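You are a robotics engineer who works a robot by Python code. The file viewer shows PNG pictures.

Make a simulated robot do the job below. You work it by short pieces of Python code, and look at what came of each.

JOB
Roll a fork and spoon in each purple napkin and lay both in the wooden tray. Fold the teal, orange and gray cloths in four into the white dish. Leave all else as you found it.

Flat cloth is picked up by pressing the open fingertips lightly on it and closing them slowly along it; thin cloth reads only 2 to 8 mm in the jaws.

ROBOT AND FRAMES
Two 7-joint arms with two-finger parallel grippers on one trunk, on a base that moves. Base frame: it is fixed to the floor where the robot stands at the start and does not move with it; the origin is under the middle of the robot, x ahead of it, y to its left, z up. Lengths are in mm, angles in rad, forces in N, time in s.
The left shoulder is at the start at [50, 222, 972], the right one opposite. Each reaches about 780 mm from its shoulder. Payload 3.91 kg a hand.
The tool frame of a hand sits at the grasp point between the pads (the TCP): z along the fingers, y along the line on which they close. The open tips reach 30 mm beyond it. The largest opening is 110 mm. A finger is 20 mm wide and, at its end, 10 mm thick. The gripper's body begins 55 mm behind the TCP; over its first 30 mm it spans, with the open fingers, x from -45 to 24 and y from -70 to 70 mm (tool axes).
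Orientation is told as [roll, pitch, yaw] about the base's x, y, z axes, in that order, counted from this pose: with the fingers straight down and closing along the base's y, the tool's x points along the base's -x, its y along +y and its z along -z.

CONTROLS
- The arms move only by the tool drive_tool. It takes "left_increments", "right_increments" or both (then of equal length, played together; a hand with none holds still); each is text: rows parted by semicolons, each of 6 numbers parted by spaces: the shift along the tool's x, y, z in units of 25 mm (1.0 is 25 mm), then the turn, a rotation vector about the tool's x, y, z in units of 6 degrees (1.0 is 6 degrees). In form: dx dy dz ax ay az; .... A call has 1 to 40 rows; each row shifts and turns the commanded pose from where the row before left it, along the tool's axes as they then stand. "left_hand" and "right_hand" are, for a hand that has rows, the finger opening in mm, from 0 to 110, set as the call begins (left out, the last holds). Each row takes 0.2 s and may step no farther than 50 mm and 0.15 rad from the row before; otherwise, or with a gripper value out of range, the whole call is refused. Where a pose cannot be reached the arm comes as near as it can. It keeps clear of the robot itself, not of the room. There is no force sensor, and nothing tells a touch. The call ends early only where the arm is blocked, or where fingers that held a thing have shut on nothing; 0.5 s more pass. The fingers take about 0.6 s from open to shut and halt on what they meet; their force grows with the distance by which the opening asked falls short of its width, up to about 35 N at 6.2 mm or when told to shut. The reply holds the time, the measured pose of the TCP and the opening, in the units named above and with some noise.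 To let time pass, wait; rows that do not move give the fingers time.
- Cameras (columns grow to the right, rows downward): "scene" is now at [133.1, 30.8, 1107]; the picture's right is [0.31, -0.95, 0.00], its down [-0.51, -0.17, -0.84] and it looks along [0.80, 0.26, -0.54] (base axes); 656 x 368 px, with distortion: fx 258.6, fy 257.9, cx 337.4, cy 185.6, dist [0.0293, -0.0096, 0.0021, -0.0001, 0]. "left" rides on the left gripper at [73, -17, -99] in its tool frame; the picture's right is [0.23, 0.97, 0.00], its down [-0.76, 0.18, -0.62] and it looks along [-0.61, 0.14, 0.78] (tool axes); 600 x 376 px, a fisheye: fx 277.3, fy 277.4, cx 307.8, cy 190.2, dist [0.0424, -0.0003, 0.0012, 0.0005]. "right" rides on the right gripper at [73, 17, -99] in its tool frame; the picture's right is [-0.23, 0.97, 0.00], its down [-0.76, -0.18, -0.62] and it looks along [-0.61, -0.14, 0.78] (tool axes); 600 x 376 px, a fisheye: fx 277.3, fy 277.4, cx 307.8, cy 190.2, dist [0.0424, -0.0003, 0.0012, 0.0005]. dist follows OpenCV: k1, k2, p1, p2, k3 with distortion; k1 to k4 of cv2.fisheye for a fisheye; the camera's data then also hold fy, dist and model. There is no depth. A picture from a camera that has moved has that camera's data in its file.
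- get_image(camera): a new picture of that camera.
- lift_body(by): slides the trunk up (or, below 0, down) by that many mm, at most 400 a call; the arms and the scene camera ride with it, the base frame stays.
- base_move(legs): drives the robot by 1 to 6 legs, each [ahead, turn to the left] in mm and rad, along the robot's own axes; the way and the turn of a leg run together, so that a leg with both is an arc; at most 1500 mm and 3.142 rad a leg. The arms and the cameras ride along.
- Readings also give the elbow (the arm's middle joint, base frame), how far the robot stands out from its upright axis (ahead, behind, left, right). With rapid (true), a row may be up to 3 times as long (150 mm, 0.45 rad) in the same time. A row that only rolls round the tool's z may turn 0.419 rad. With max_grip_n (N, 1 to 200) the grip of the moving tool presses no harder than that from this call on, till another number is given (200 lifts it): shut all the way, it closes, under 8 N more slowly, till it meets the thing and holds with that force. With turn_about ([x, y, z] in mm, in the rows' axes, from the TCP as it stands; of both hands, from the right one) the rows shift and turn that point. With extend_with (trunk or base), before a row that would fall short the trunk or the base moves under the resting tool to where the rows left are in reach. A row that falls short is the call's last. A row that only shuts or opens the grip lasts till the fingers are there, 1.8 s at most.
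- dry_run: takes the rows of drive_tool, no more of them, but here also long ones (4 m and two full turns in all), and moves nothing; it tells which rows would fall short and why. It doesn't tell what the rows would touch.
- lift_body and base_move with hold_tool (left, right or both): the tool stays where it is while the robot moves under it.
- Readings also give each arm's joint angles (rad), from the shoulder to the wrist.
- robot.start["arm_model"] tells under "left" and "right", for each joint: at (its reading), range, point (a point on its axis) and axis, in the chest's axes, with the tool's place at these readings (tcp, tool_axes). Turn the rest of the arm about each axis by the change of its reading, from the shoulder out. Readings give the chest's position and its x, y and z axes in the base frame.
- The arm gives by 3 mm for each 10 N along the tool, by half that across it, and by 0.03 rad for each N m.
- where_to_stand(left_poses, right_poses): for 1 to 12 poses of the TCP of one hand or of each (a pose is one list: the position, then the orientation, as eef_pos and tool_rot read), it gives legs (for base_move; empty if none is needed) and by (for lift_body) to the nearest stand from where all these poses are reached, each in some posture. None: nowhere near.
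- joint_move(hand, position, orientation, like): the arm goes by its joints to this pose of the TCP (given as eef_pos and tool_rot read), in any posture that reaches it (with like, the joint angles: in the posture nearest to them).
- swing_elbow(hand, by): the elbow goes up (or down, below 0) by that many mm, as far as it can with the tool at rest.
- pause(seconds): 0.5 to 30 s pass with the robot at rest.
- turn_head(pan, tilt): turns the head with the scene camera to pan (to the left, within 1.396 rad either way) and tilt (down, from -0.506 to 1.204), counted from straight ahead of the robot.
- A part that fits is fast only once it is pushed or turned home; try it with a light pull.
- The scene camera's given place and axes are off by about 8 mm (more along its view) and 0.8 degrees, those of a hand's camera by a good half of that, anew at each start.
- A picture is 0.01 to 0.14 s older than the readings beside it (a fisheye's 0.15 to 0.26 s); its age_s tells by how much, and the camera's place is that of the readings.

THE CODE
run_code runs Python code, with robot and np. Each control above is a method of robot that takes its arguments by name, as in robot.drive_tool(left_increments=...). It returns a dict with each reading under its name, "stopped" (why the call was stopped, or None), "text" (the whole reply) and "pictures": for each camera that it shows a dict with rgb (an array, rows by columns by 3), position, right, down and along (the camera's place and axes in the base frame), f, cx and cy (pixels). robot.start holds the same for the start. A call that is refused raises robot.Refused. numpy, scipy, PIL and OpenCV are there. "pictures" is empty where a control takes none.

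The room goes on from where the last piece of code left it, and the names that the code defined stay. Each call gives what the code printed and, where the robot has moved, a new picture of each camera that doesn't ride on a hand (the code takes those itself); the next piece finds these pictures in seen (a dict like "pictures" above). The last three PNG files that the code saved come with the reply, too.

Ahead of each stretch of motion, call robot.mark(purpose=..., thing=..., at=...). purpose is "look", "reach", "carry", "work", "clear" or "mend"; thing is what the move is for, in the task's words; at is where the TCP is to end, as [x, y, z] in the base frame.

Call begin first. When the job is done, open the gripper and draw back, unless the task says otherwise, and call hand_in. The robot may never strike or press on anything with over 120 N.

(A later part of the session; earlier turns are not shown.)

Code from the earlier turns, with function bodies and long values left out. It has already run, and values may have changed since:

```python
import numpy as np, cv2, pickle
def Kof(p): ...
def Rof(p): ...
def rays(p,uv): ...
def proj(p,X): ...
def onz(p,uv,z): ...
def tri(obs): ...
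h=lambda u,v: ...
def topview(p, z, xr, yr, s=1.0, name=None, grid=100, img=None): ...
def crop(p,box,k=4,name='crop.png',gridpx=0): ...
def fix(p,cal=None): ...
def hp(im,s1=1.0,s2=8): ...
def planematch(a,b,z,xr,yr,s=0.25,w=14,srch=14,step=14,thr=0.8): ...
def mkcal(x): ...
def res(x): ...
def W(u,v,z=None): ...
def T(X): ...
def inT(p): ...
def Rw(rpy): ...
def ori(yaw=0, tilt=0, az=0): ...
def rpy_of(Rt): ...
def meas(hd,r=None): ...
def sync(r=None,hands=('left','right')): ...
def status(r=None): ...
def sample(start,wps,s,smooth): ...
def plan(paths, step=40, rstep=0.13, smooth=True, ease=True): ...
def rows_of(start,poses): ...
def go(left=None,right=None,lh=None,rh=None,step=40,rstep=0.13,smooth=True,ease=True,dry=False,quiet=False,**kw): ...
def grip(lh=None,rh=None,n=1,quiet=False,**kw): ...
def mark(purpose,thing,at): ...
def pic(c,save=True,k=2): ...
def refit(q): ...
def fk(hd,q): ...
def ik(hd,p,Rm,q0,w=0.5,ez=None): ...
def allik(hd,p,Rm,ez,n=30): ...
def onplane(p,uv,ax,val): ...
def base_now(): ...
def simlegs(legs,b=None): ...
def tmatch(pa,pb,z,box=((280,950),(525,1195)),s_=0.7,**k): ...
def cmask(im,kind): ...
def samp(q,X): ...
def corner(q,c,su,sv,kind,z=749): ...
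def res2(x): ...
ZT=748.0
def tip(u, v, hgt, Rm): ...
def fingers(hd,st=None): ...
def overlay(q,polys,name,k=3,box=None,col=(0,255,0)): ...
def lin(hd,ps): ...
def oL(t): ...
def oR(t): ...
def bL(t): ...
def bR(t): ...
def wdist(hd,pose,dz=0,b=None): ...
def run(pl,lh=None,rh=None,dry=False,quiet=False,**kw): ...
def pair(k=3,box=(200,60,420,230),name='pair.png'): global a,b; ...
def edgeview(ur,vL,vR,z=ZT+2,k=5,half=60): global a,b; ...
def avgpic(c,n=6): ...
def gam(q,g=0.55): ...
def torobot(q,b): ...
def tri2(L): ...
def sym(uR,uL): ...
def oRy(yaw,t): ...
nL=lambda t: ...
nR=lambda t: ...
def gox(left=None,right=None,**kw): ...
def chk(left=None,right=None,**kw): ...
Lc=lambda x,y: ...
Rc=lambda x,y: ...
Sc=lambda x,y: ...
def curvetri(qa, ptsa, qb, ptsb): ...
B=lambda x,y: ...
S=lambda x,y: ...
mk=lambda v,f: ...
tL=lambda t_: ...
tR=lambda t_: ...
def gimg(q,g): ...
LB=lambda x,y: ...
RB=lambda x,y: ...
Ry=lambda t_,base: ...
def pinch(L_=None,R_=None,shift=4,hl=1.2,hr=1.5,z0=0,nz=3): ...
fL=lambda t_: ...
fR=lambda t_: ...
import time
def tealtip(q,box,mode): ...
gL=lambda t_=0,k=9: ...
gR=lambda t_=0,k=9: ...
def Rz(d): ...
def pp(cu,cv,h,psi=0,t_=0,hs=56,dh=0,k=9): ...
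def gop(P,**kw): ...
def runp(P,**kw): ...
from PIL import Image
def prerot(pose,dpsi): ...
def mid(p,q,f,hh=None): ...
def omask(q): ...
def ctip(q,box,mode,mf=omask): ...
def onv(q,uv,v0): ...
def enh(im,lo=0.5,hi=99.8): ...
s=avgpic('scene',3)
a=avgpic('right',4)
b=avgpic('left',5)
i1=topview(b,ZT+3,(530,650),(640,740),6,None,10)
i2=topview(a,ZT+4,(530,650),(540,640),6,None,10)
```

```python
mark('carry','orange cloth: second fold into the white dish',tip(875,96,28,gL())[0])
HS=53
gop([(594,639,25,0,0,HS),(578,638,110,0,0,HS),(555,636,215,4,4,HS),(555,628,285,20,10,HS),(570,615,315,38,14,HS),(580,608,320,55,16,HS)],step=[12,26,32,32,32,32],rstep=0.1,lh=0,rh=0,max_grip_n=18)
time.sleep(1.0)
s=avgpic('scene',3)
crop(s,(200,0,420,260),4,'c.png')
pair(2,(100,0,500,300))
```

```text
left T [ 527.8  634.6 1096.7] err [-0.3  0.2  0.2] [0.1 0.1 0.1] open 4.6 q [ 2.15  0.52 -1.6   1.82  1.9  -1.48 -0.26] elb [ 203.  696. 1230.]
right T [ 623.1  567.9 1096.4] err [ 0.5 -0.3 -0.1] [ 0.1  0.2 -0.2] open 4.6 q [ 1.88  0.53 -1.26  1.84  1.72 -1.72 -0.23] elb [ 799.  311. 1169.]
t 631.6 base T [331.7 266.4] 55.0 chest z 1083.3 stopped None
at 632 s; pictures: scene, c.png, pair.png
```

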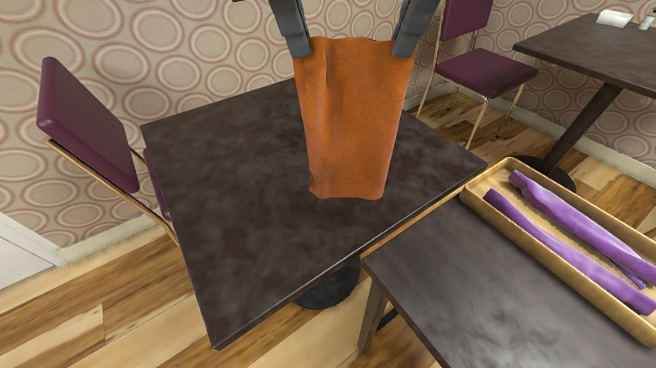

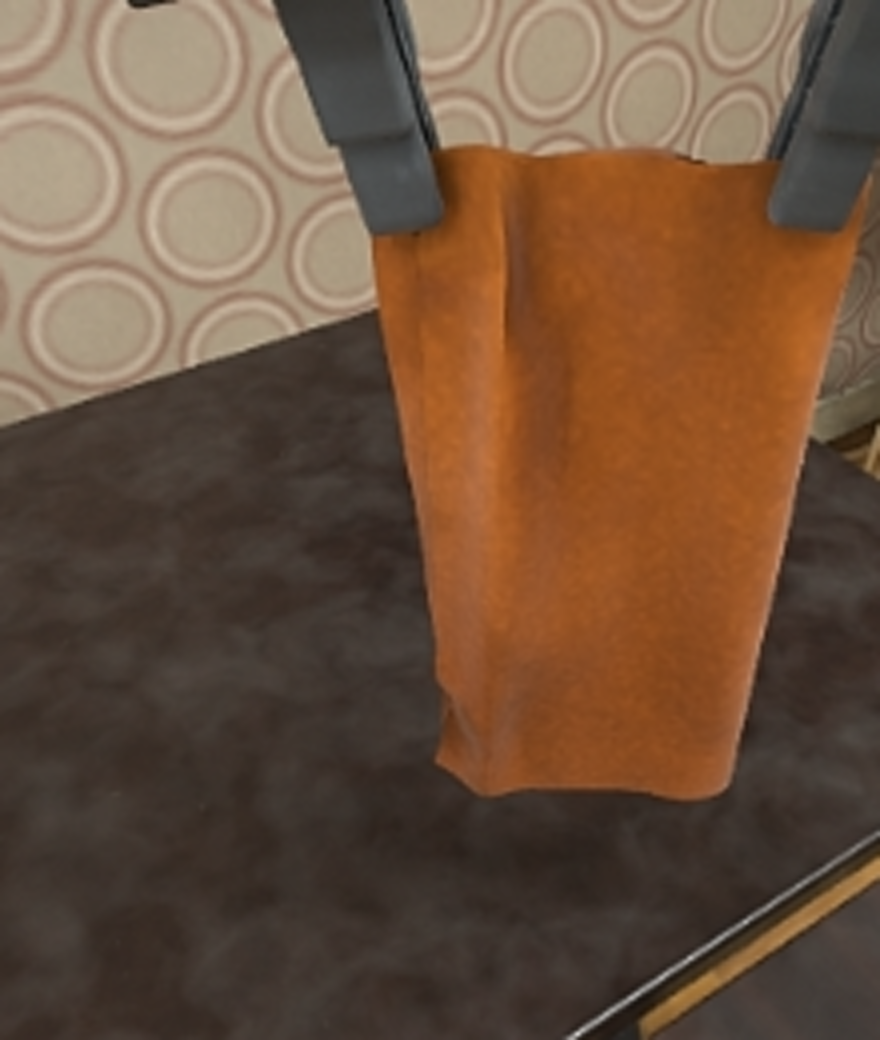

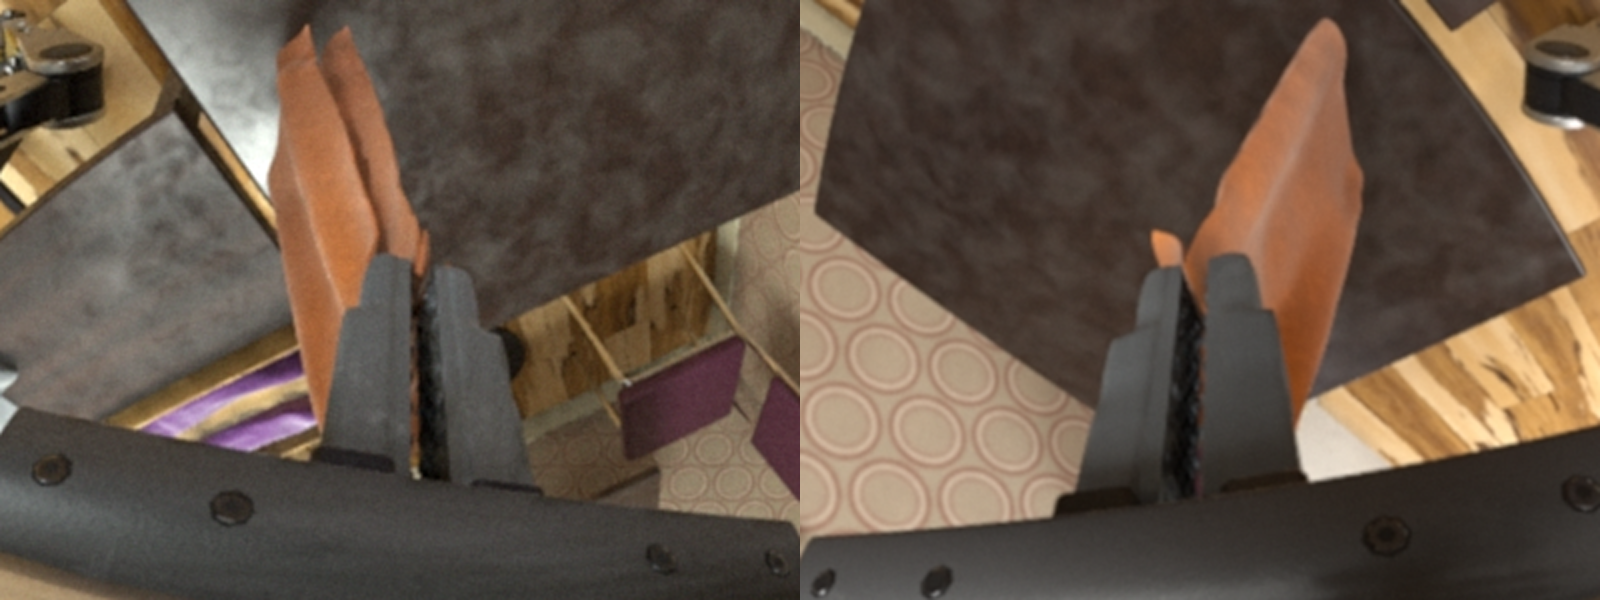

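```python
print(tri([(s,(309.3,191)),(b,(253.5,13))]),tri([(s,(381,198.5)),(a,(364,10))]))
r=robot.base_move(legs=[[0,np.radians(-15)-base_now()[2]]]); sync(r); status()
s=avgpic('scene',3)
topview(s,765,(540,1000),(-150,260),2.2,'top.png',50)
pair(1,(0,0,600,376))
```

```text
(array([522.2, 638.6, 836.8]), [1.6, 1.6]) (array([621.5, 563. , 820.5]), [0.8, 0.8])
left T [ 744.2  215.6 1096.6] err [0. 0. 0.] [0. 0. 0.] open 4.5 q [ 2.15  0.53 -1.59  1.82  1.9  -1.48 -0.27] elb [ 689.  543. 1228.]
right T [ 715.   103.2 1097. ] err [0. 0. 0.] [0. 0. 0.] open 4.8 q [ 1.88  0.53 -1.26  1.84  1.72 -1.72 -0.23] elb [ 536. -152. 1170.]
t 636.0 base T [334.6 267.2] -14.6 chest z 1083.3 stopped None
at 637 s; pictures: scene, top.png, pair.png
```

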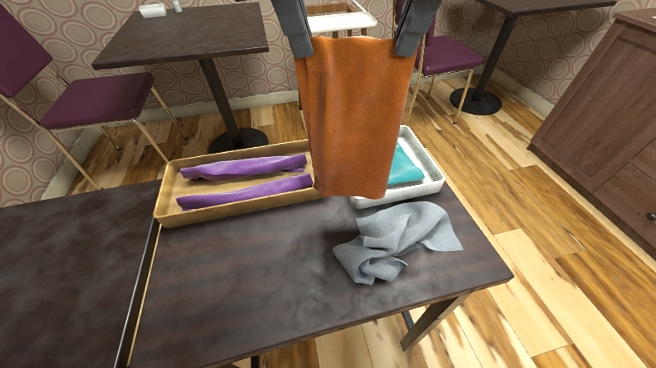

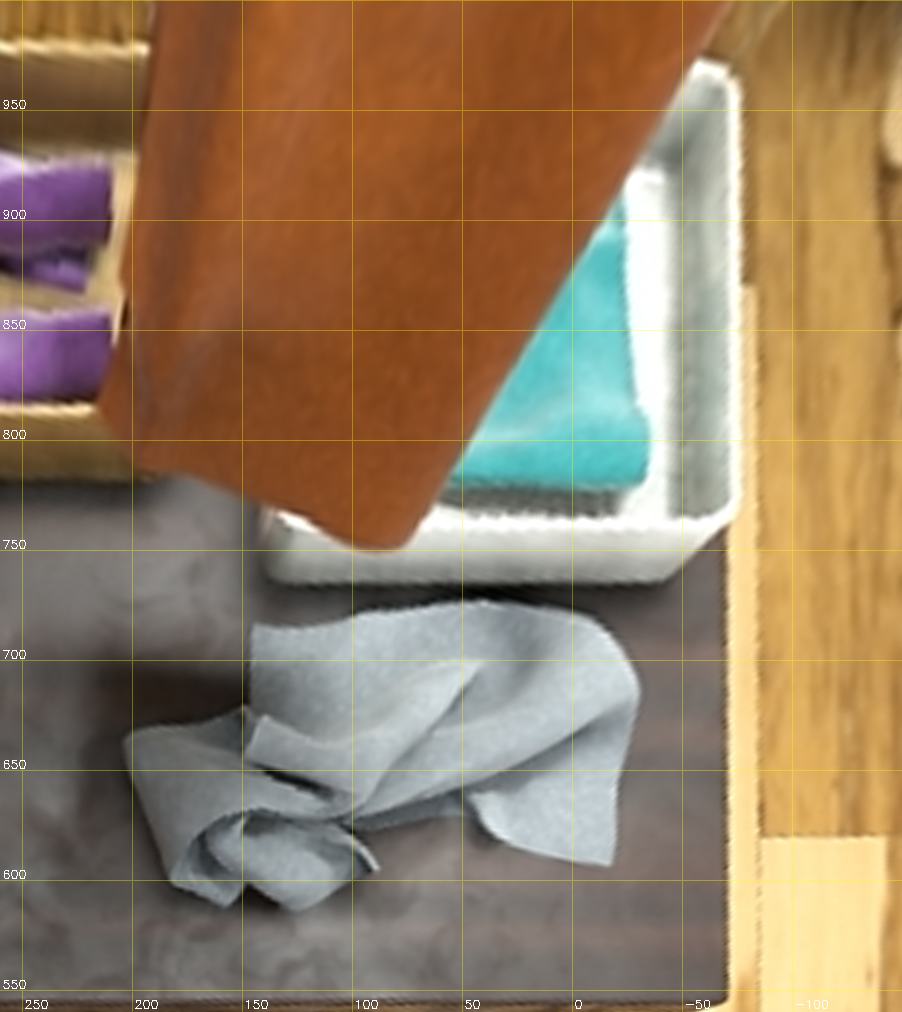

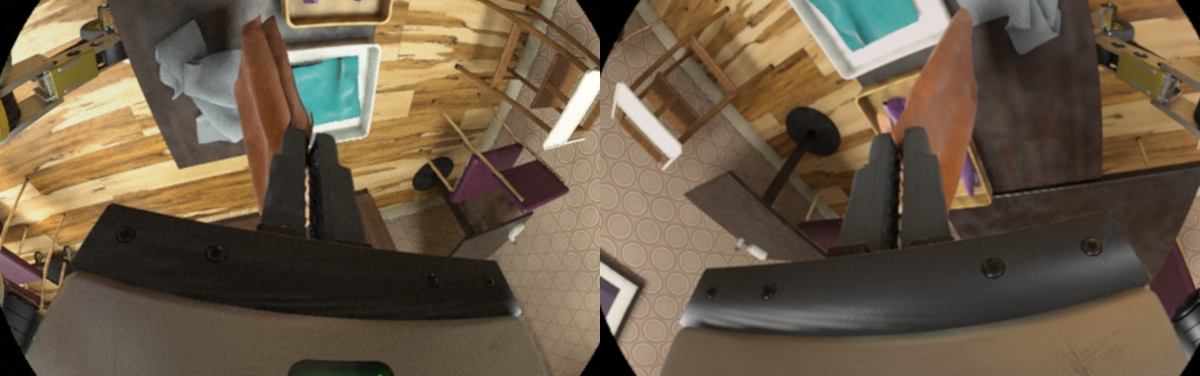

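```python
gop([(830,85,312,-7,18,HS),(905,42,290,0,21,HS)],step=[30,22],rstep=0.1)
time.sleep(2.0)
s=avgpic('scene',4); a=avgpic('right',3); b=avgpic('left',3)
crop(s,(300,40,460,230),5,'c.png',10)
Image.fromarray(np.hstack([crop(b,(190,0,400,170),4.5,'x.png',20),crop(a,(230,0,440,170),4.5,'x.png',20)])).save('pair.png')
Image.fromarray(np.hstack([topview(q,764,(740,980),(-80,160),2.6,None,20) for q in(b,a)])).save('e.png')
```

```text
left T [ 893.8   99.3 1065.1] err [-0.6 -0.4 -0.6] [ 0.1 -0.1 -0.1] open 4.5 q [ 1.96  0.01 -1.71  0.94  1.69 -1.41 -0.42] elb [ 701.  385. 1195.]
right T [ 894.1  -16.3 1065.7] err [-0.3 -0.6  0. ] [-0.2 -0.1 -0. ] open 4.8 q [ 1.75  0.4  -1.31  1.01  1.55 -1.54 -1.23] elb [ 568. -124. 1138.]
t 640.9 base T [334.6 267.2] -14.6 chest z 1083.3 stopped None
at 642 s; pictures: scene, x.png, pair.png, e.png
```

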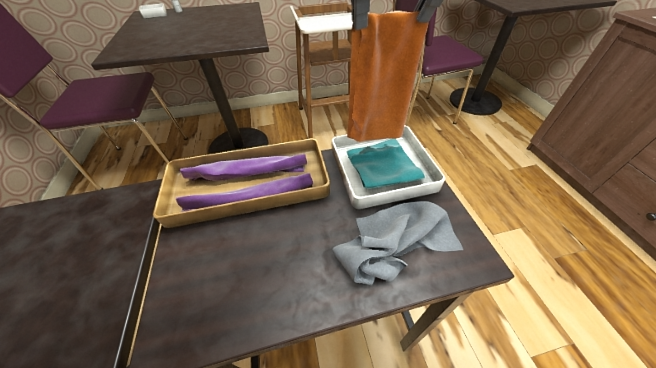

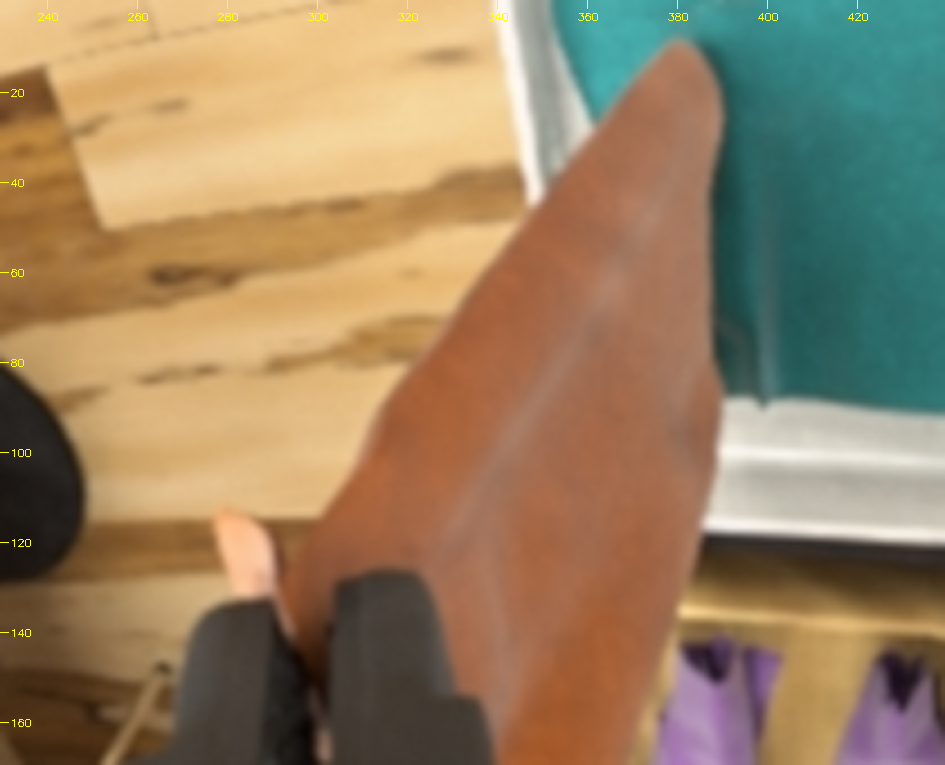

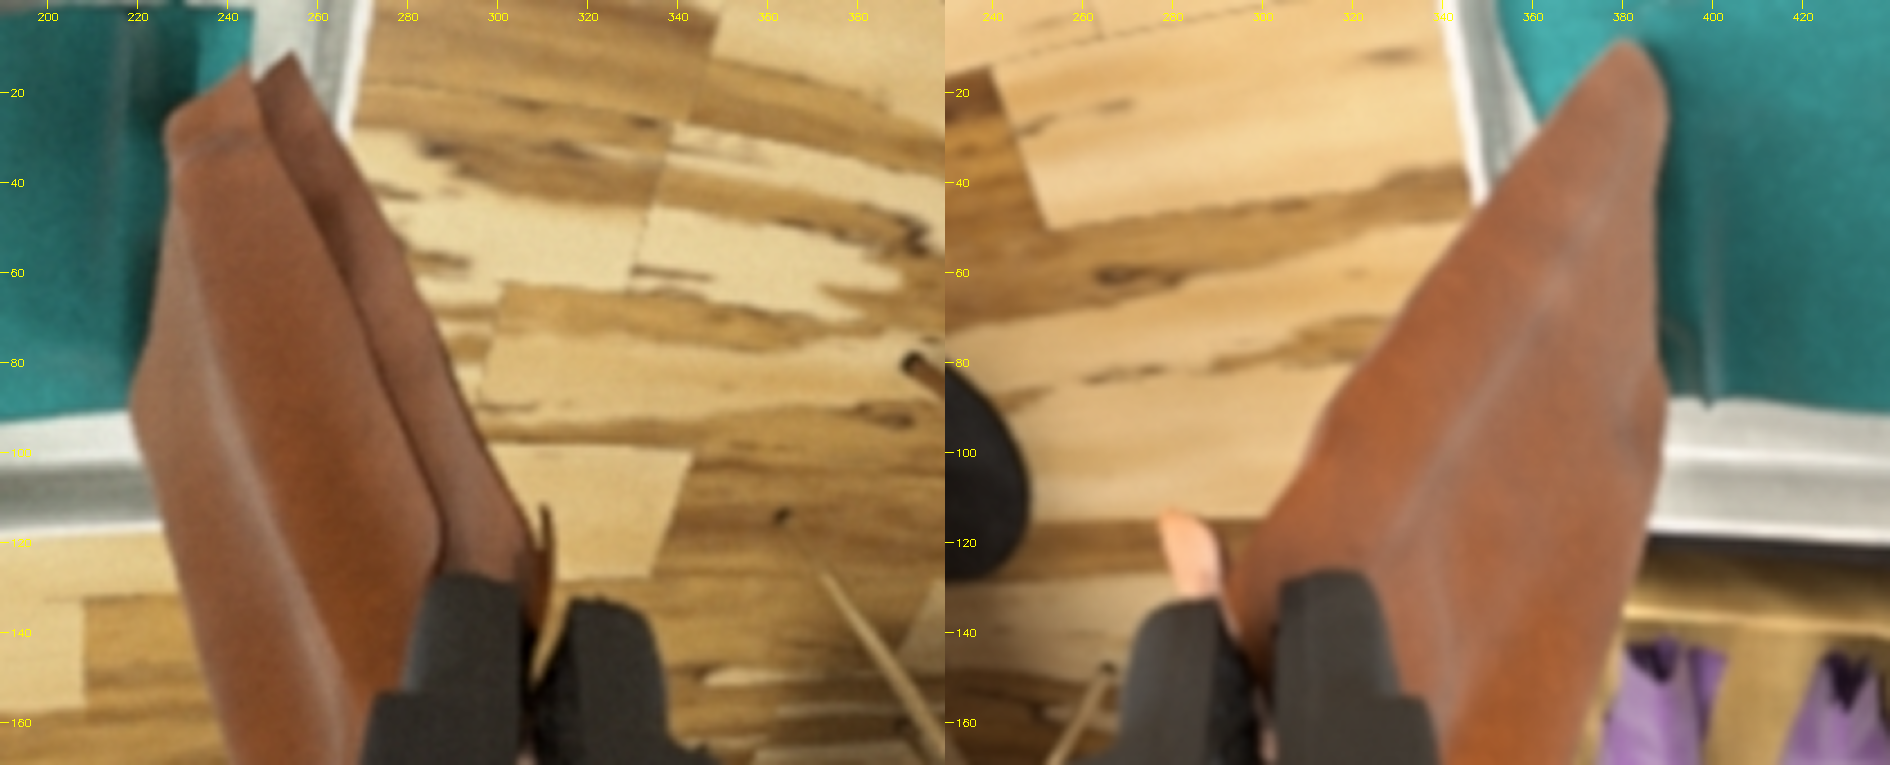

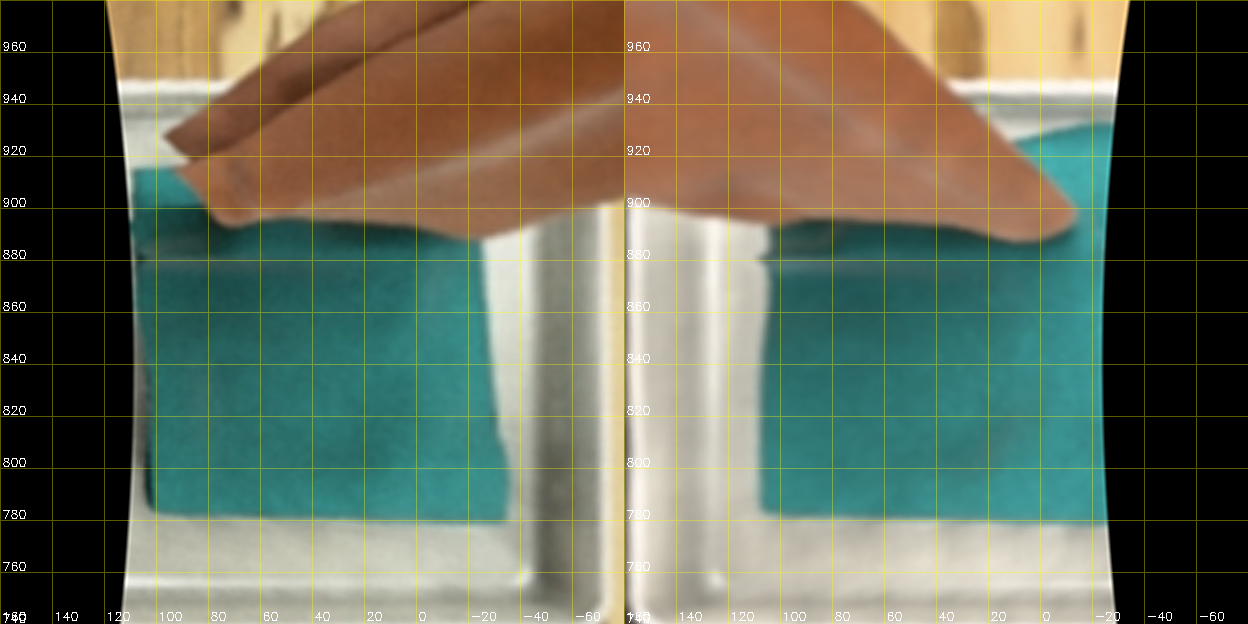

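```python
crop(s,(335,115,435,200),10,'c.png',10)
print('near corner',tri([(s,(347.5,133)),(b,(244.5,13))]))
print('fold',tri([(s,(401.5,136)),(a,(381,8.5))]))
print('ridge', tri([(s,(357,140)),(b,(226,27))]))
```

```text
near corner (array([905.2, 107.5, 820.7]), [0.8, 0.8])
fold (array([892.3, -21.4, 795.3]), [0.3, 0.3])
ridge (array([887.5,  88.6, 811.1]), [2.2, 2.2])
at 642 s; pictures: c.png
```

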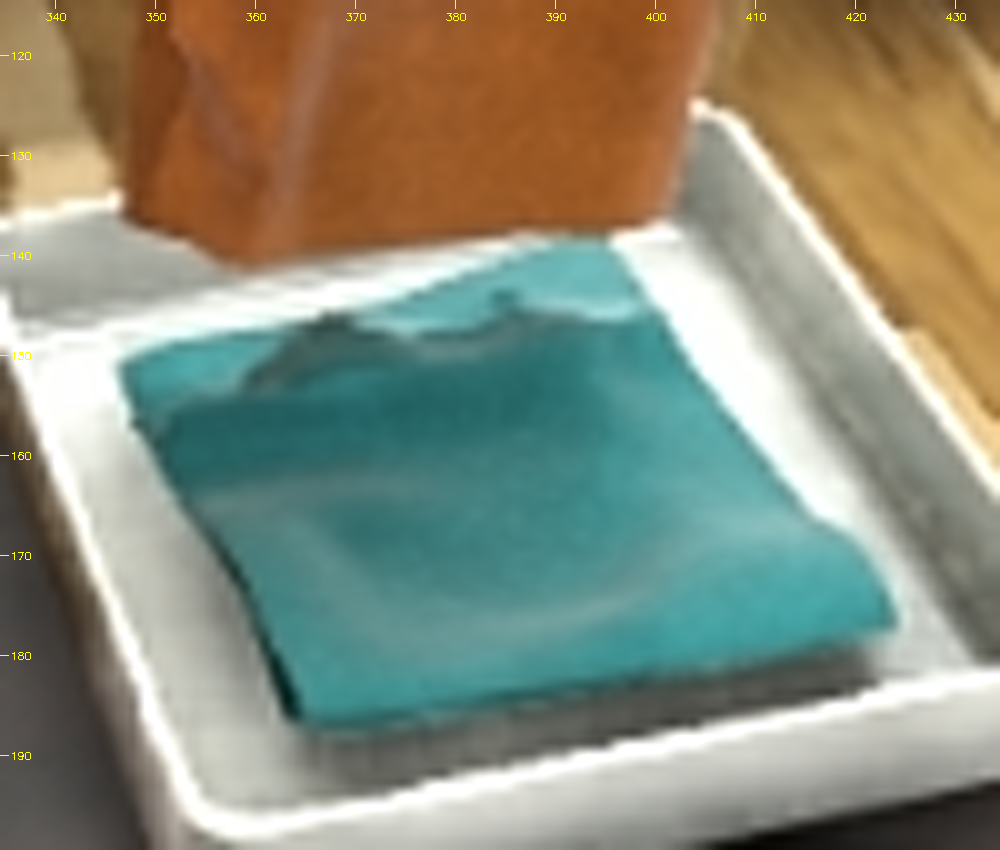

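```python
mark('work','orange cloth: second fold into the white dish',tip(868,96,28,gL())[0])
gop([(920,42,273,0,23,HS),(922,42,260,0,23,HS),(904,42,249,0,22,HS),(883,42,234,0,21,HS),(835,42,187,0,18,HS),(772,42,122,0,12,HS)],step=[9,7,11,14,22,24],rstep=0.1)
s=avgpic('scene',3); a=avgpic('right',2); b=avgpic('left',2)
Image.fromarray(np.hstack([b['rgb'],a['rgb']])).resize((1800,564),Image.BICUBIC).save('pair.png')
Image.fromarray(np.hstack([topview(q,768,(720,980),(-90,170),2.6,None,20) for q in(b,a)])).save('e.png')
```

```text
left T [765.2  99.3 899.1] err [-0.6 -0.3  0.1] [0.  0.3 0. ] open 4.5 q [ 1.81  0.11 -1.86  1.54  1.6  -1.18  0.11] elb [ 723.  411. 1148.]
right T [765.3 -16.2 899.5] err [-0.6 -0.5  0.5] [-0.2  0.  -0. ] open 4.8 q [ 1.45  0.8  -1.41  1.73  1.49 -1.4  -0.92] elb [ 489. -208. 1060.]
t 645.5 base T [334.6 267.2] -14.6 chest z 1083.0 stopped None
at 645 s; pictures: scene, pair.png, e.png
```

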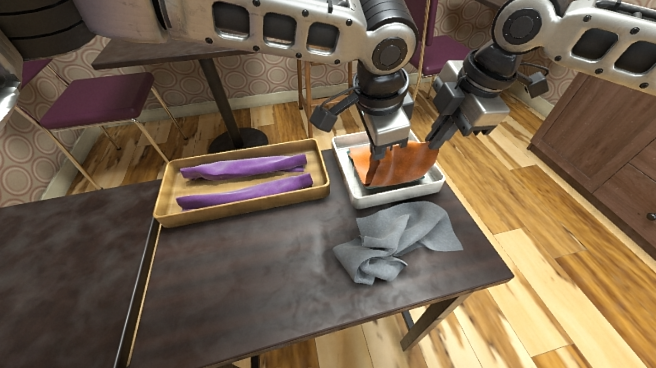

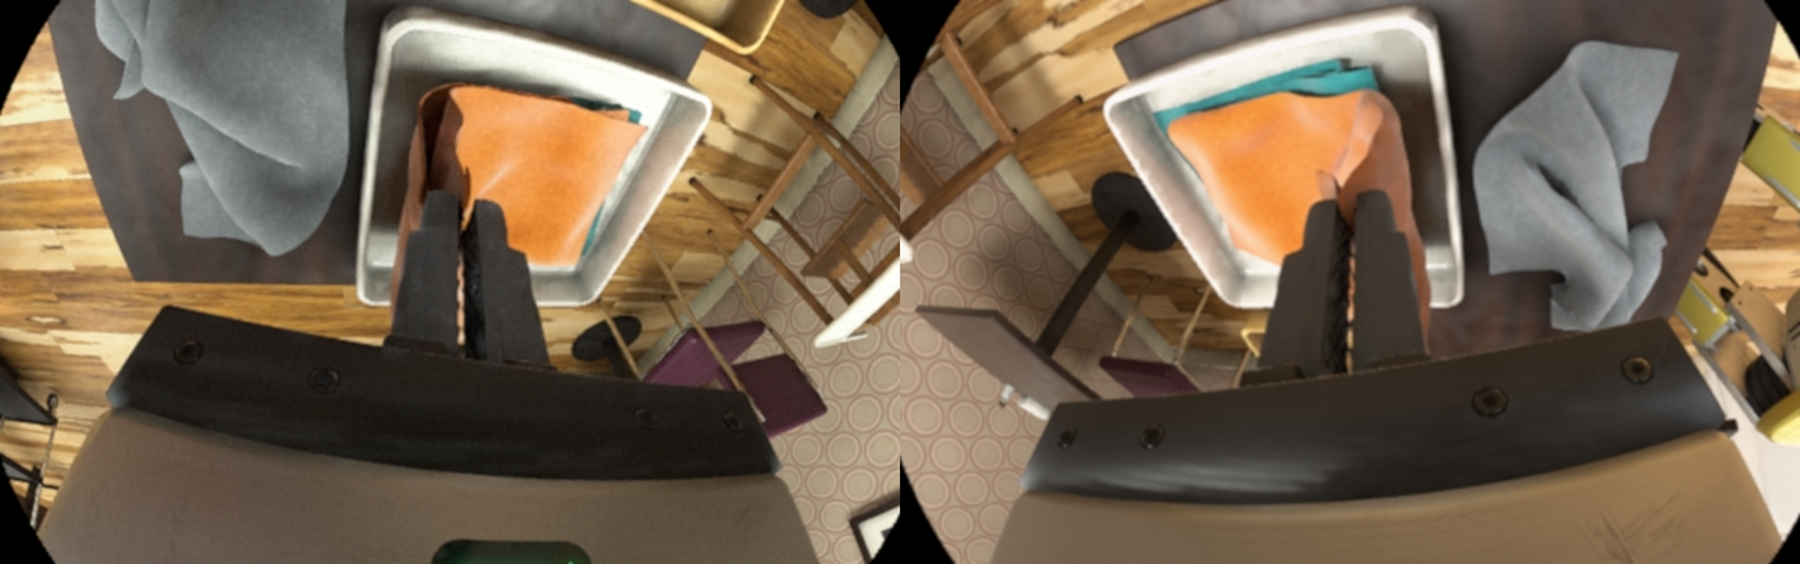

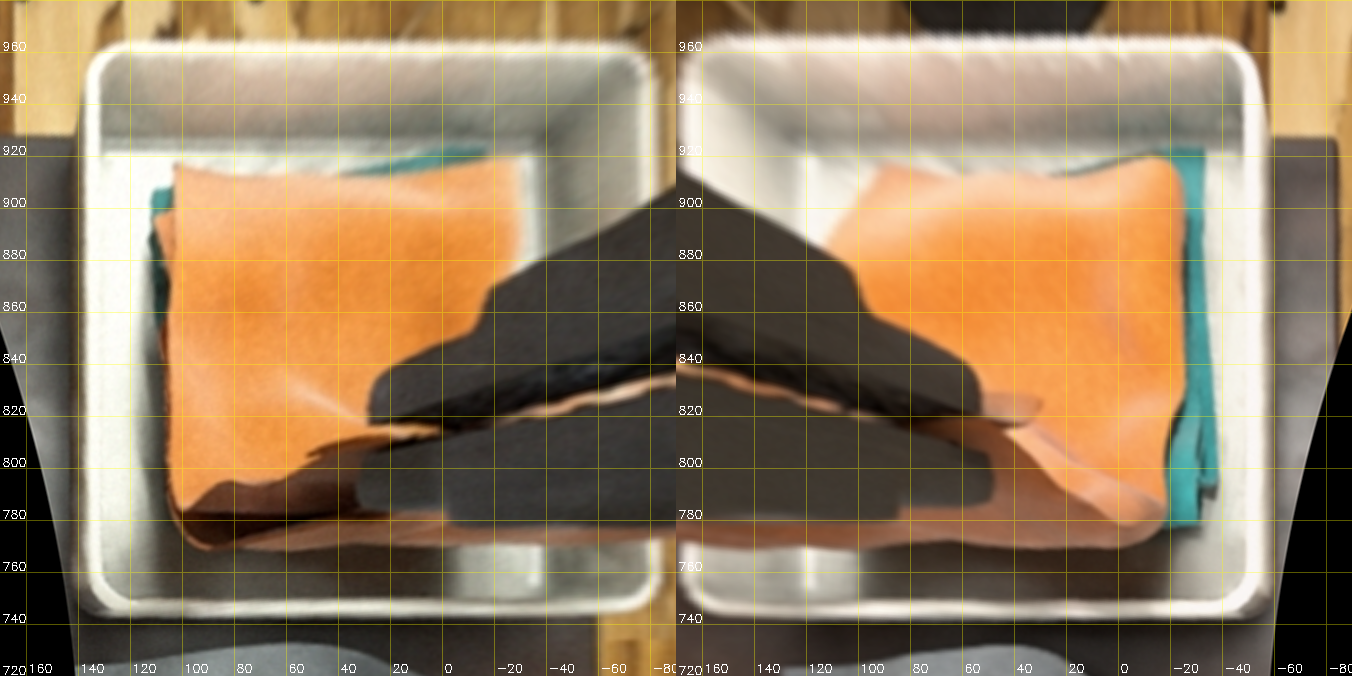

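```python
gA,gB,gS=avgpic('right',4),avgpic('left',5),avgpic('scene',5)
gop([(798,42,114,0,10,HS),(841,41,87,0,7,HS),(866,41,55,0,5,HS)],step=[20,22,18],rstep=0.1)
s=avgpic('scene',3); a=avgpic('right',2); b=avgpic('left',2)
crop(s,(325,110,455,220),7,'c.png')
pair(2,(100,0,500,300))
Image.fromarray(np.hstack([topview(q,768,(740,960),(-70,150),3,None,20) for q in(b,a)])).save('e.png')
```

```text
left T [862.6  98.5 832.8] err [-0.8 -0.2  0.3] [ 0.1 -0.4 -0.1] open 4.5 q [ 1.58  0.02 -1.85  0.98  1.7  -1.17 -0.38] elb [ 723.  382. 1081.]
right T [863.3 -16.8 833. ] err [-0.2 -0.1  0.5] [ 0.1 -0.3 -0. ] open 4.8 q [ 1.39  0.4  -1.44  1.01  1.52 -1.4  -1.25] elb [ 569. -125. 1035.]
t 647.7 base T [334.6 267.2] -14.6 chest z 1083.7 stopped None
at 648 s; pictures: scene, c.png, pair.png, e.png
```

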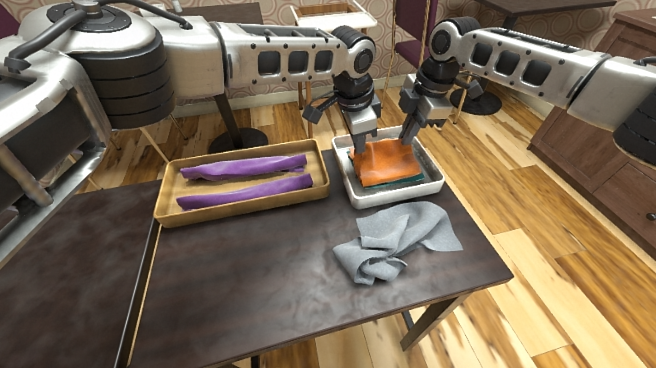

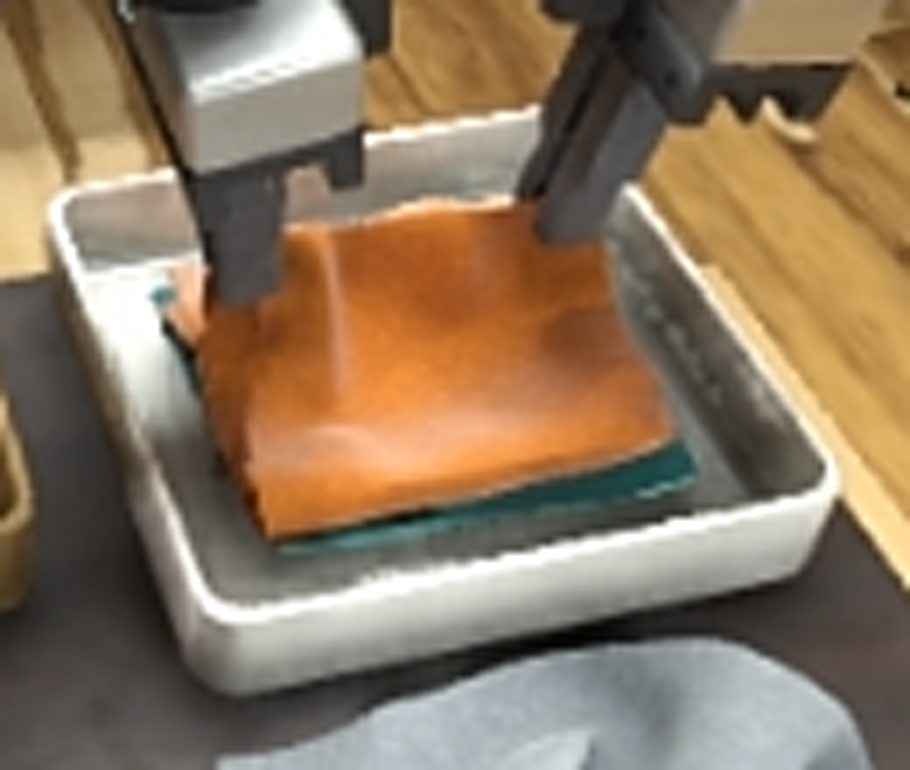

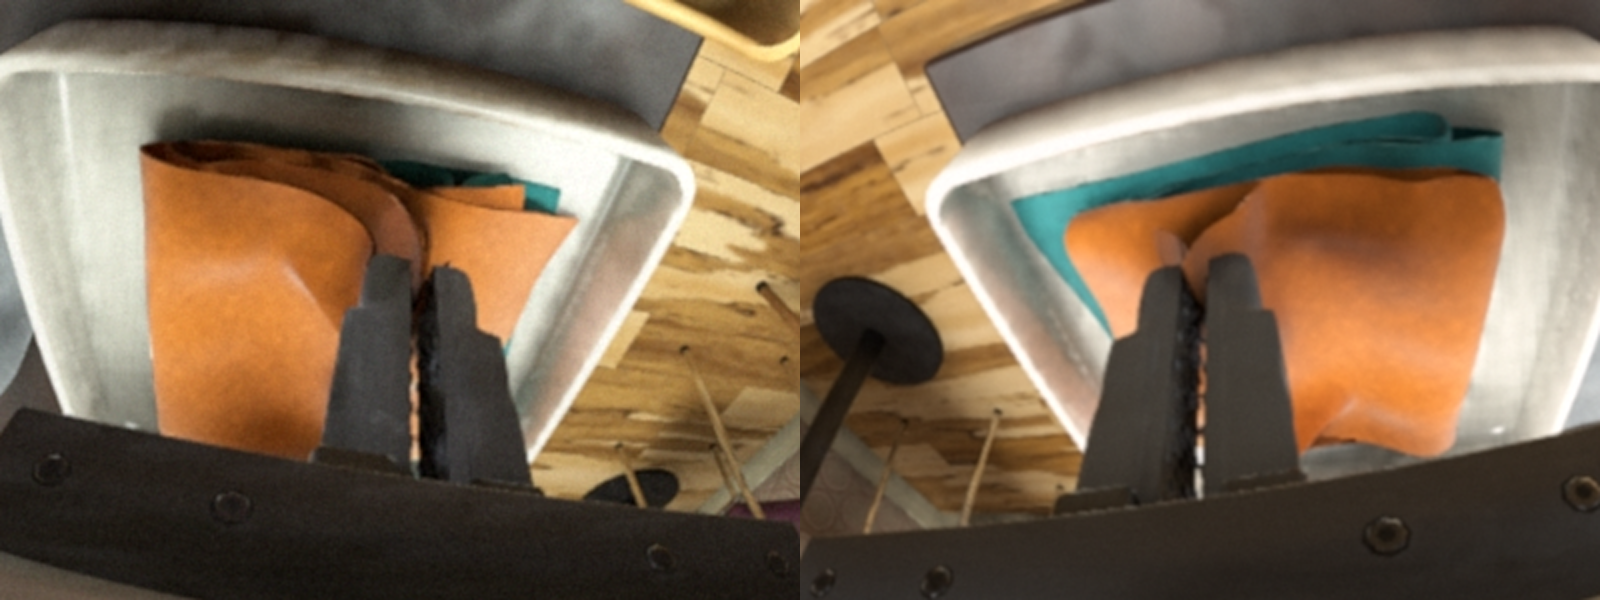

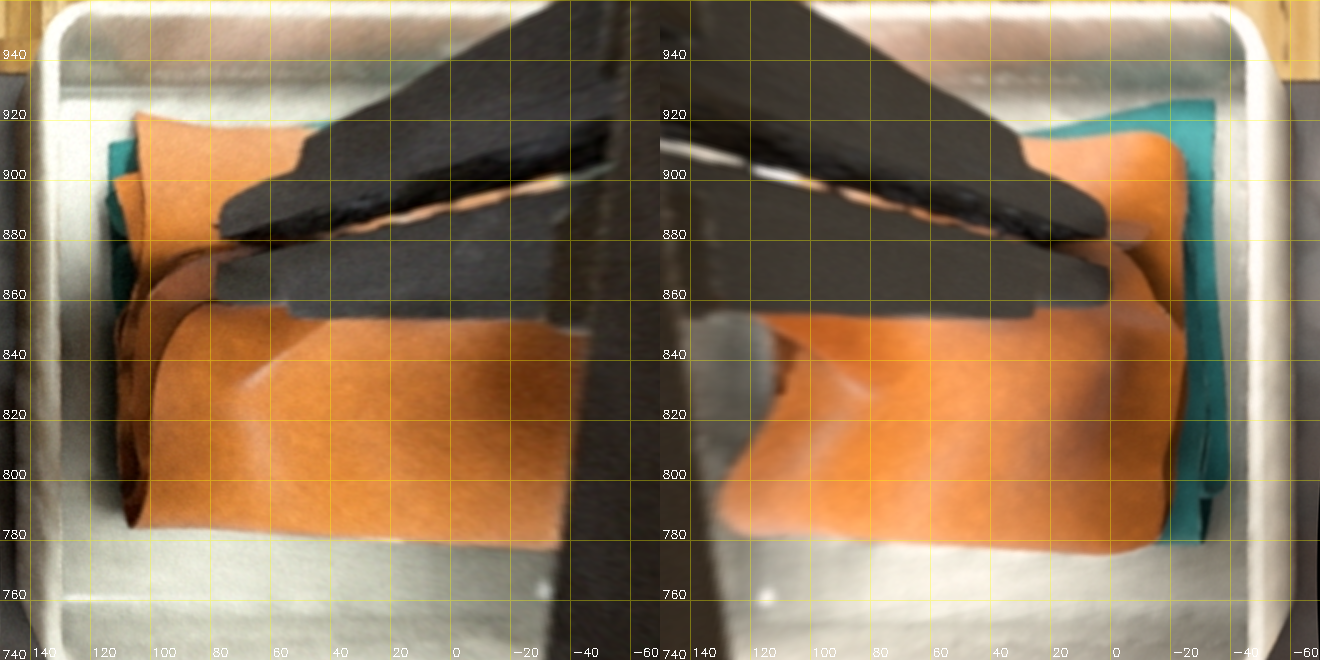

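```python
gop([(877,42,42,0,13,HS),(875,42,33,0,11,HS),(874,42,27,0,5,HS)],step=[10,7,5],rstep=0.08)
pair(2,(100,0,500,300))
```

```text
left T [870.6  98.8 804.7] err [-0.9 -0.9  0.2] [-0.   0.2 -0.2] open 4.5 q [ 1.51 -0.01 -1.84  0.87  1.69 -1.15 -0.44] elb [ 719.  374. 1060.]
right T [870.9 -15.6 805.4] err [-0.5  0.1  0.9] [-0.1 -0.   0. ] open 4.8 q [ 1.34  0.35 -1.44  0.91  1.49 -1.35 -1.3 ] elb [ 575. -111. 1022.]
t 649.7 base T [334.6 267.2] -14.6 chest z 1083.7 stopped None
at 650 s; pictures: scene, pair.png
```

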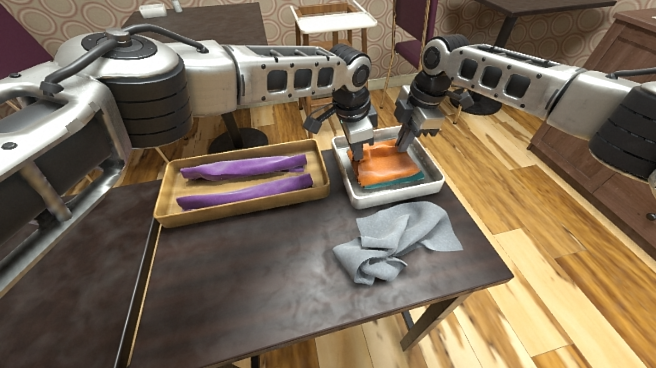

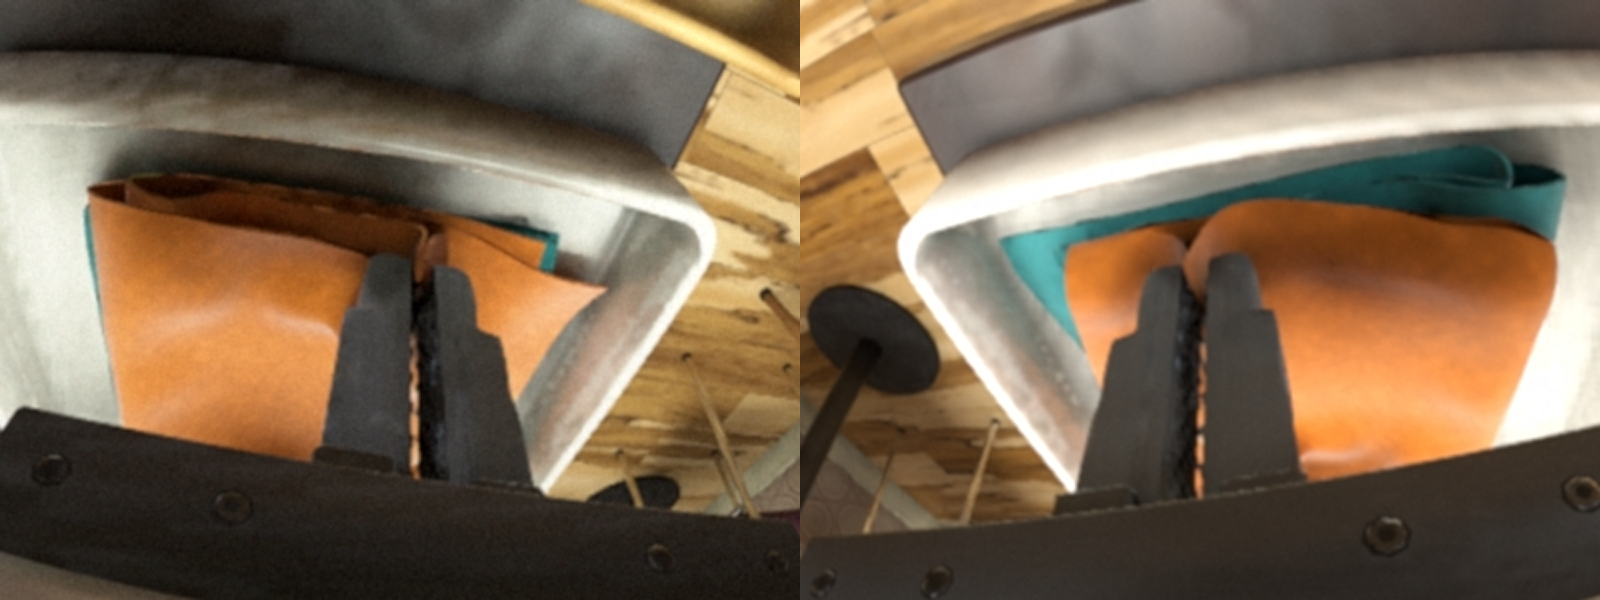

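```python
mark('clear','orange cloth',tip(880,110,110,gL())[0])
runp([(880,42,27,0,5,HS),(882,42,27,0,5,HS)],lh=20,rh=20,quiet=True)
runp([(889,42,27,0,5,HS),(892,42,27,0,5,HS)],lh=42,rh=42,quiet=True)
pair(2,(100,0,500,300),'p0.png')
```

```text
at 651 s; pictures: scene, p0.png
```

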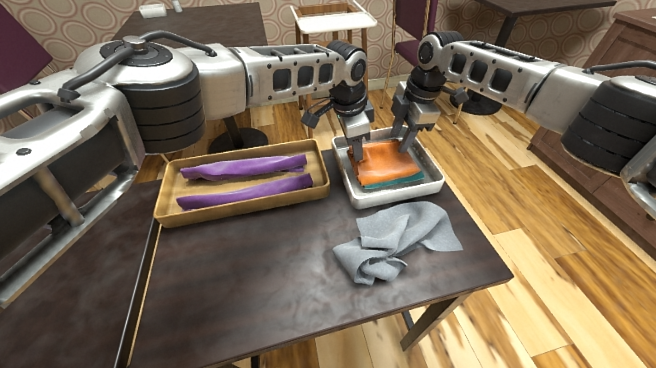

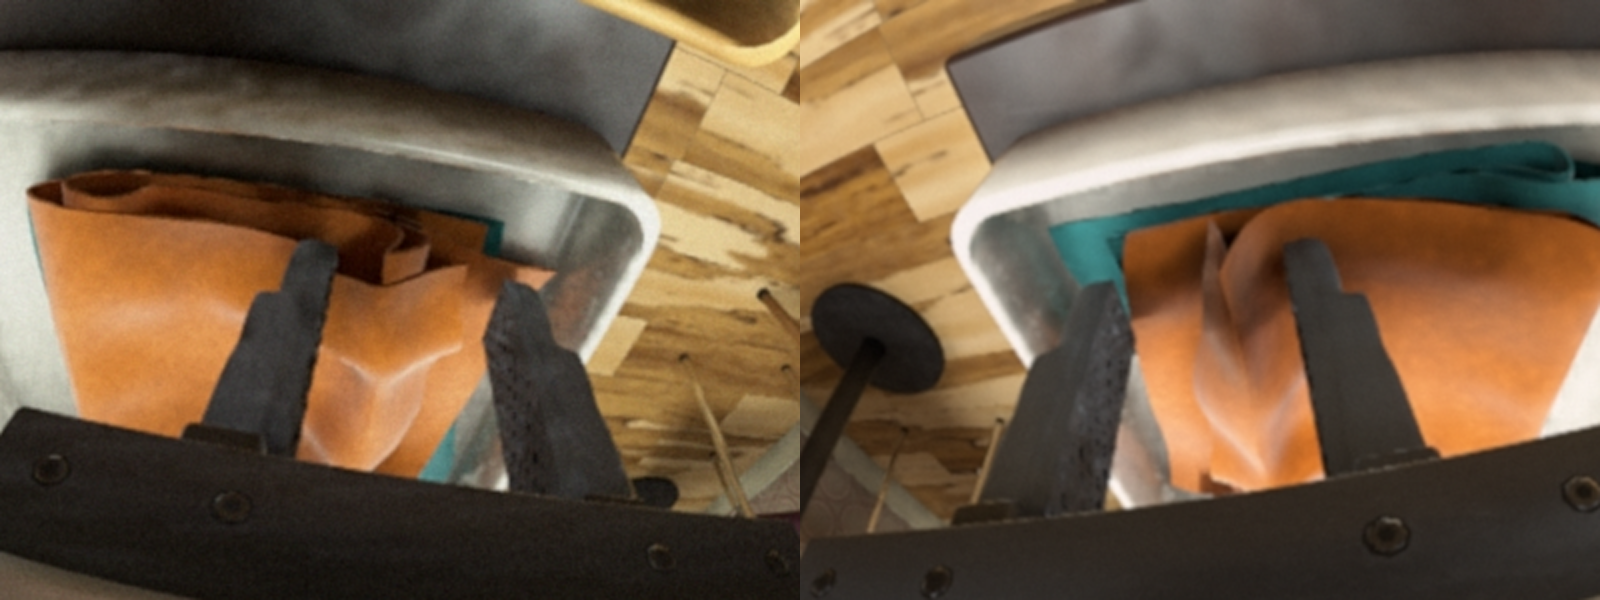

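```python
a=avgpic('right',5); b=avgpic('left',6); s=avgpic('scene',6)
Image.fromarray(np.hstack([crop(b,(240,80,400,240),5.5,'x.png',10),crop(a,(230,80,390,240),5.5,'x.png',10)])).save('pair.png')
crop(s,(340,125,435,200),11,'c.png',10)
for nm,q,uv in [('L top tail',b,(333.5,132.5)),('L 2nd tail',b,(314,122.5)),('L low a',b,(344,111)),('L low b',b,(377,135.5)),('R tail',a,(306,109)),('R low',a,(263,117))]:
    print(nm,[onz(q,np.array([uv],float),ZT+hh)[0][:2].round() for hh in(16,22,28)])
```

```text
L top tail [array([909.,  96.]), array([907., 100.]), array([905., 104.])]
L 2nd tail [array([896., 101.]), array([895., 104.]), array([894., 108.])]
L low a [array([910., 111.]), array([908., 114.]), array([906., 118.])]
L low b [array([935.,  99.]), array([932., 103.]), array([928., 107.])]
R tail [array([887., -28.]), array([886., -32.]), array([885., -35.])]
R low [array([911., -28.]), array([908., -31.]), array([906., -35.])]
at 651 s; pictures: x.png, pair.png, c.png
```

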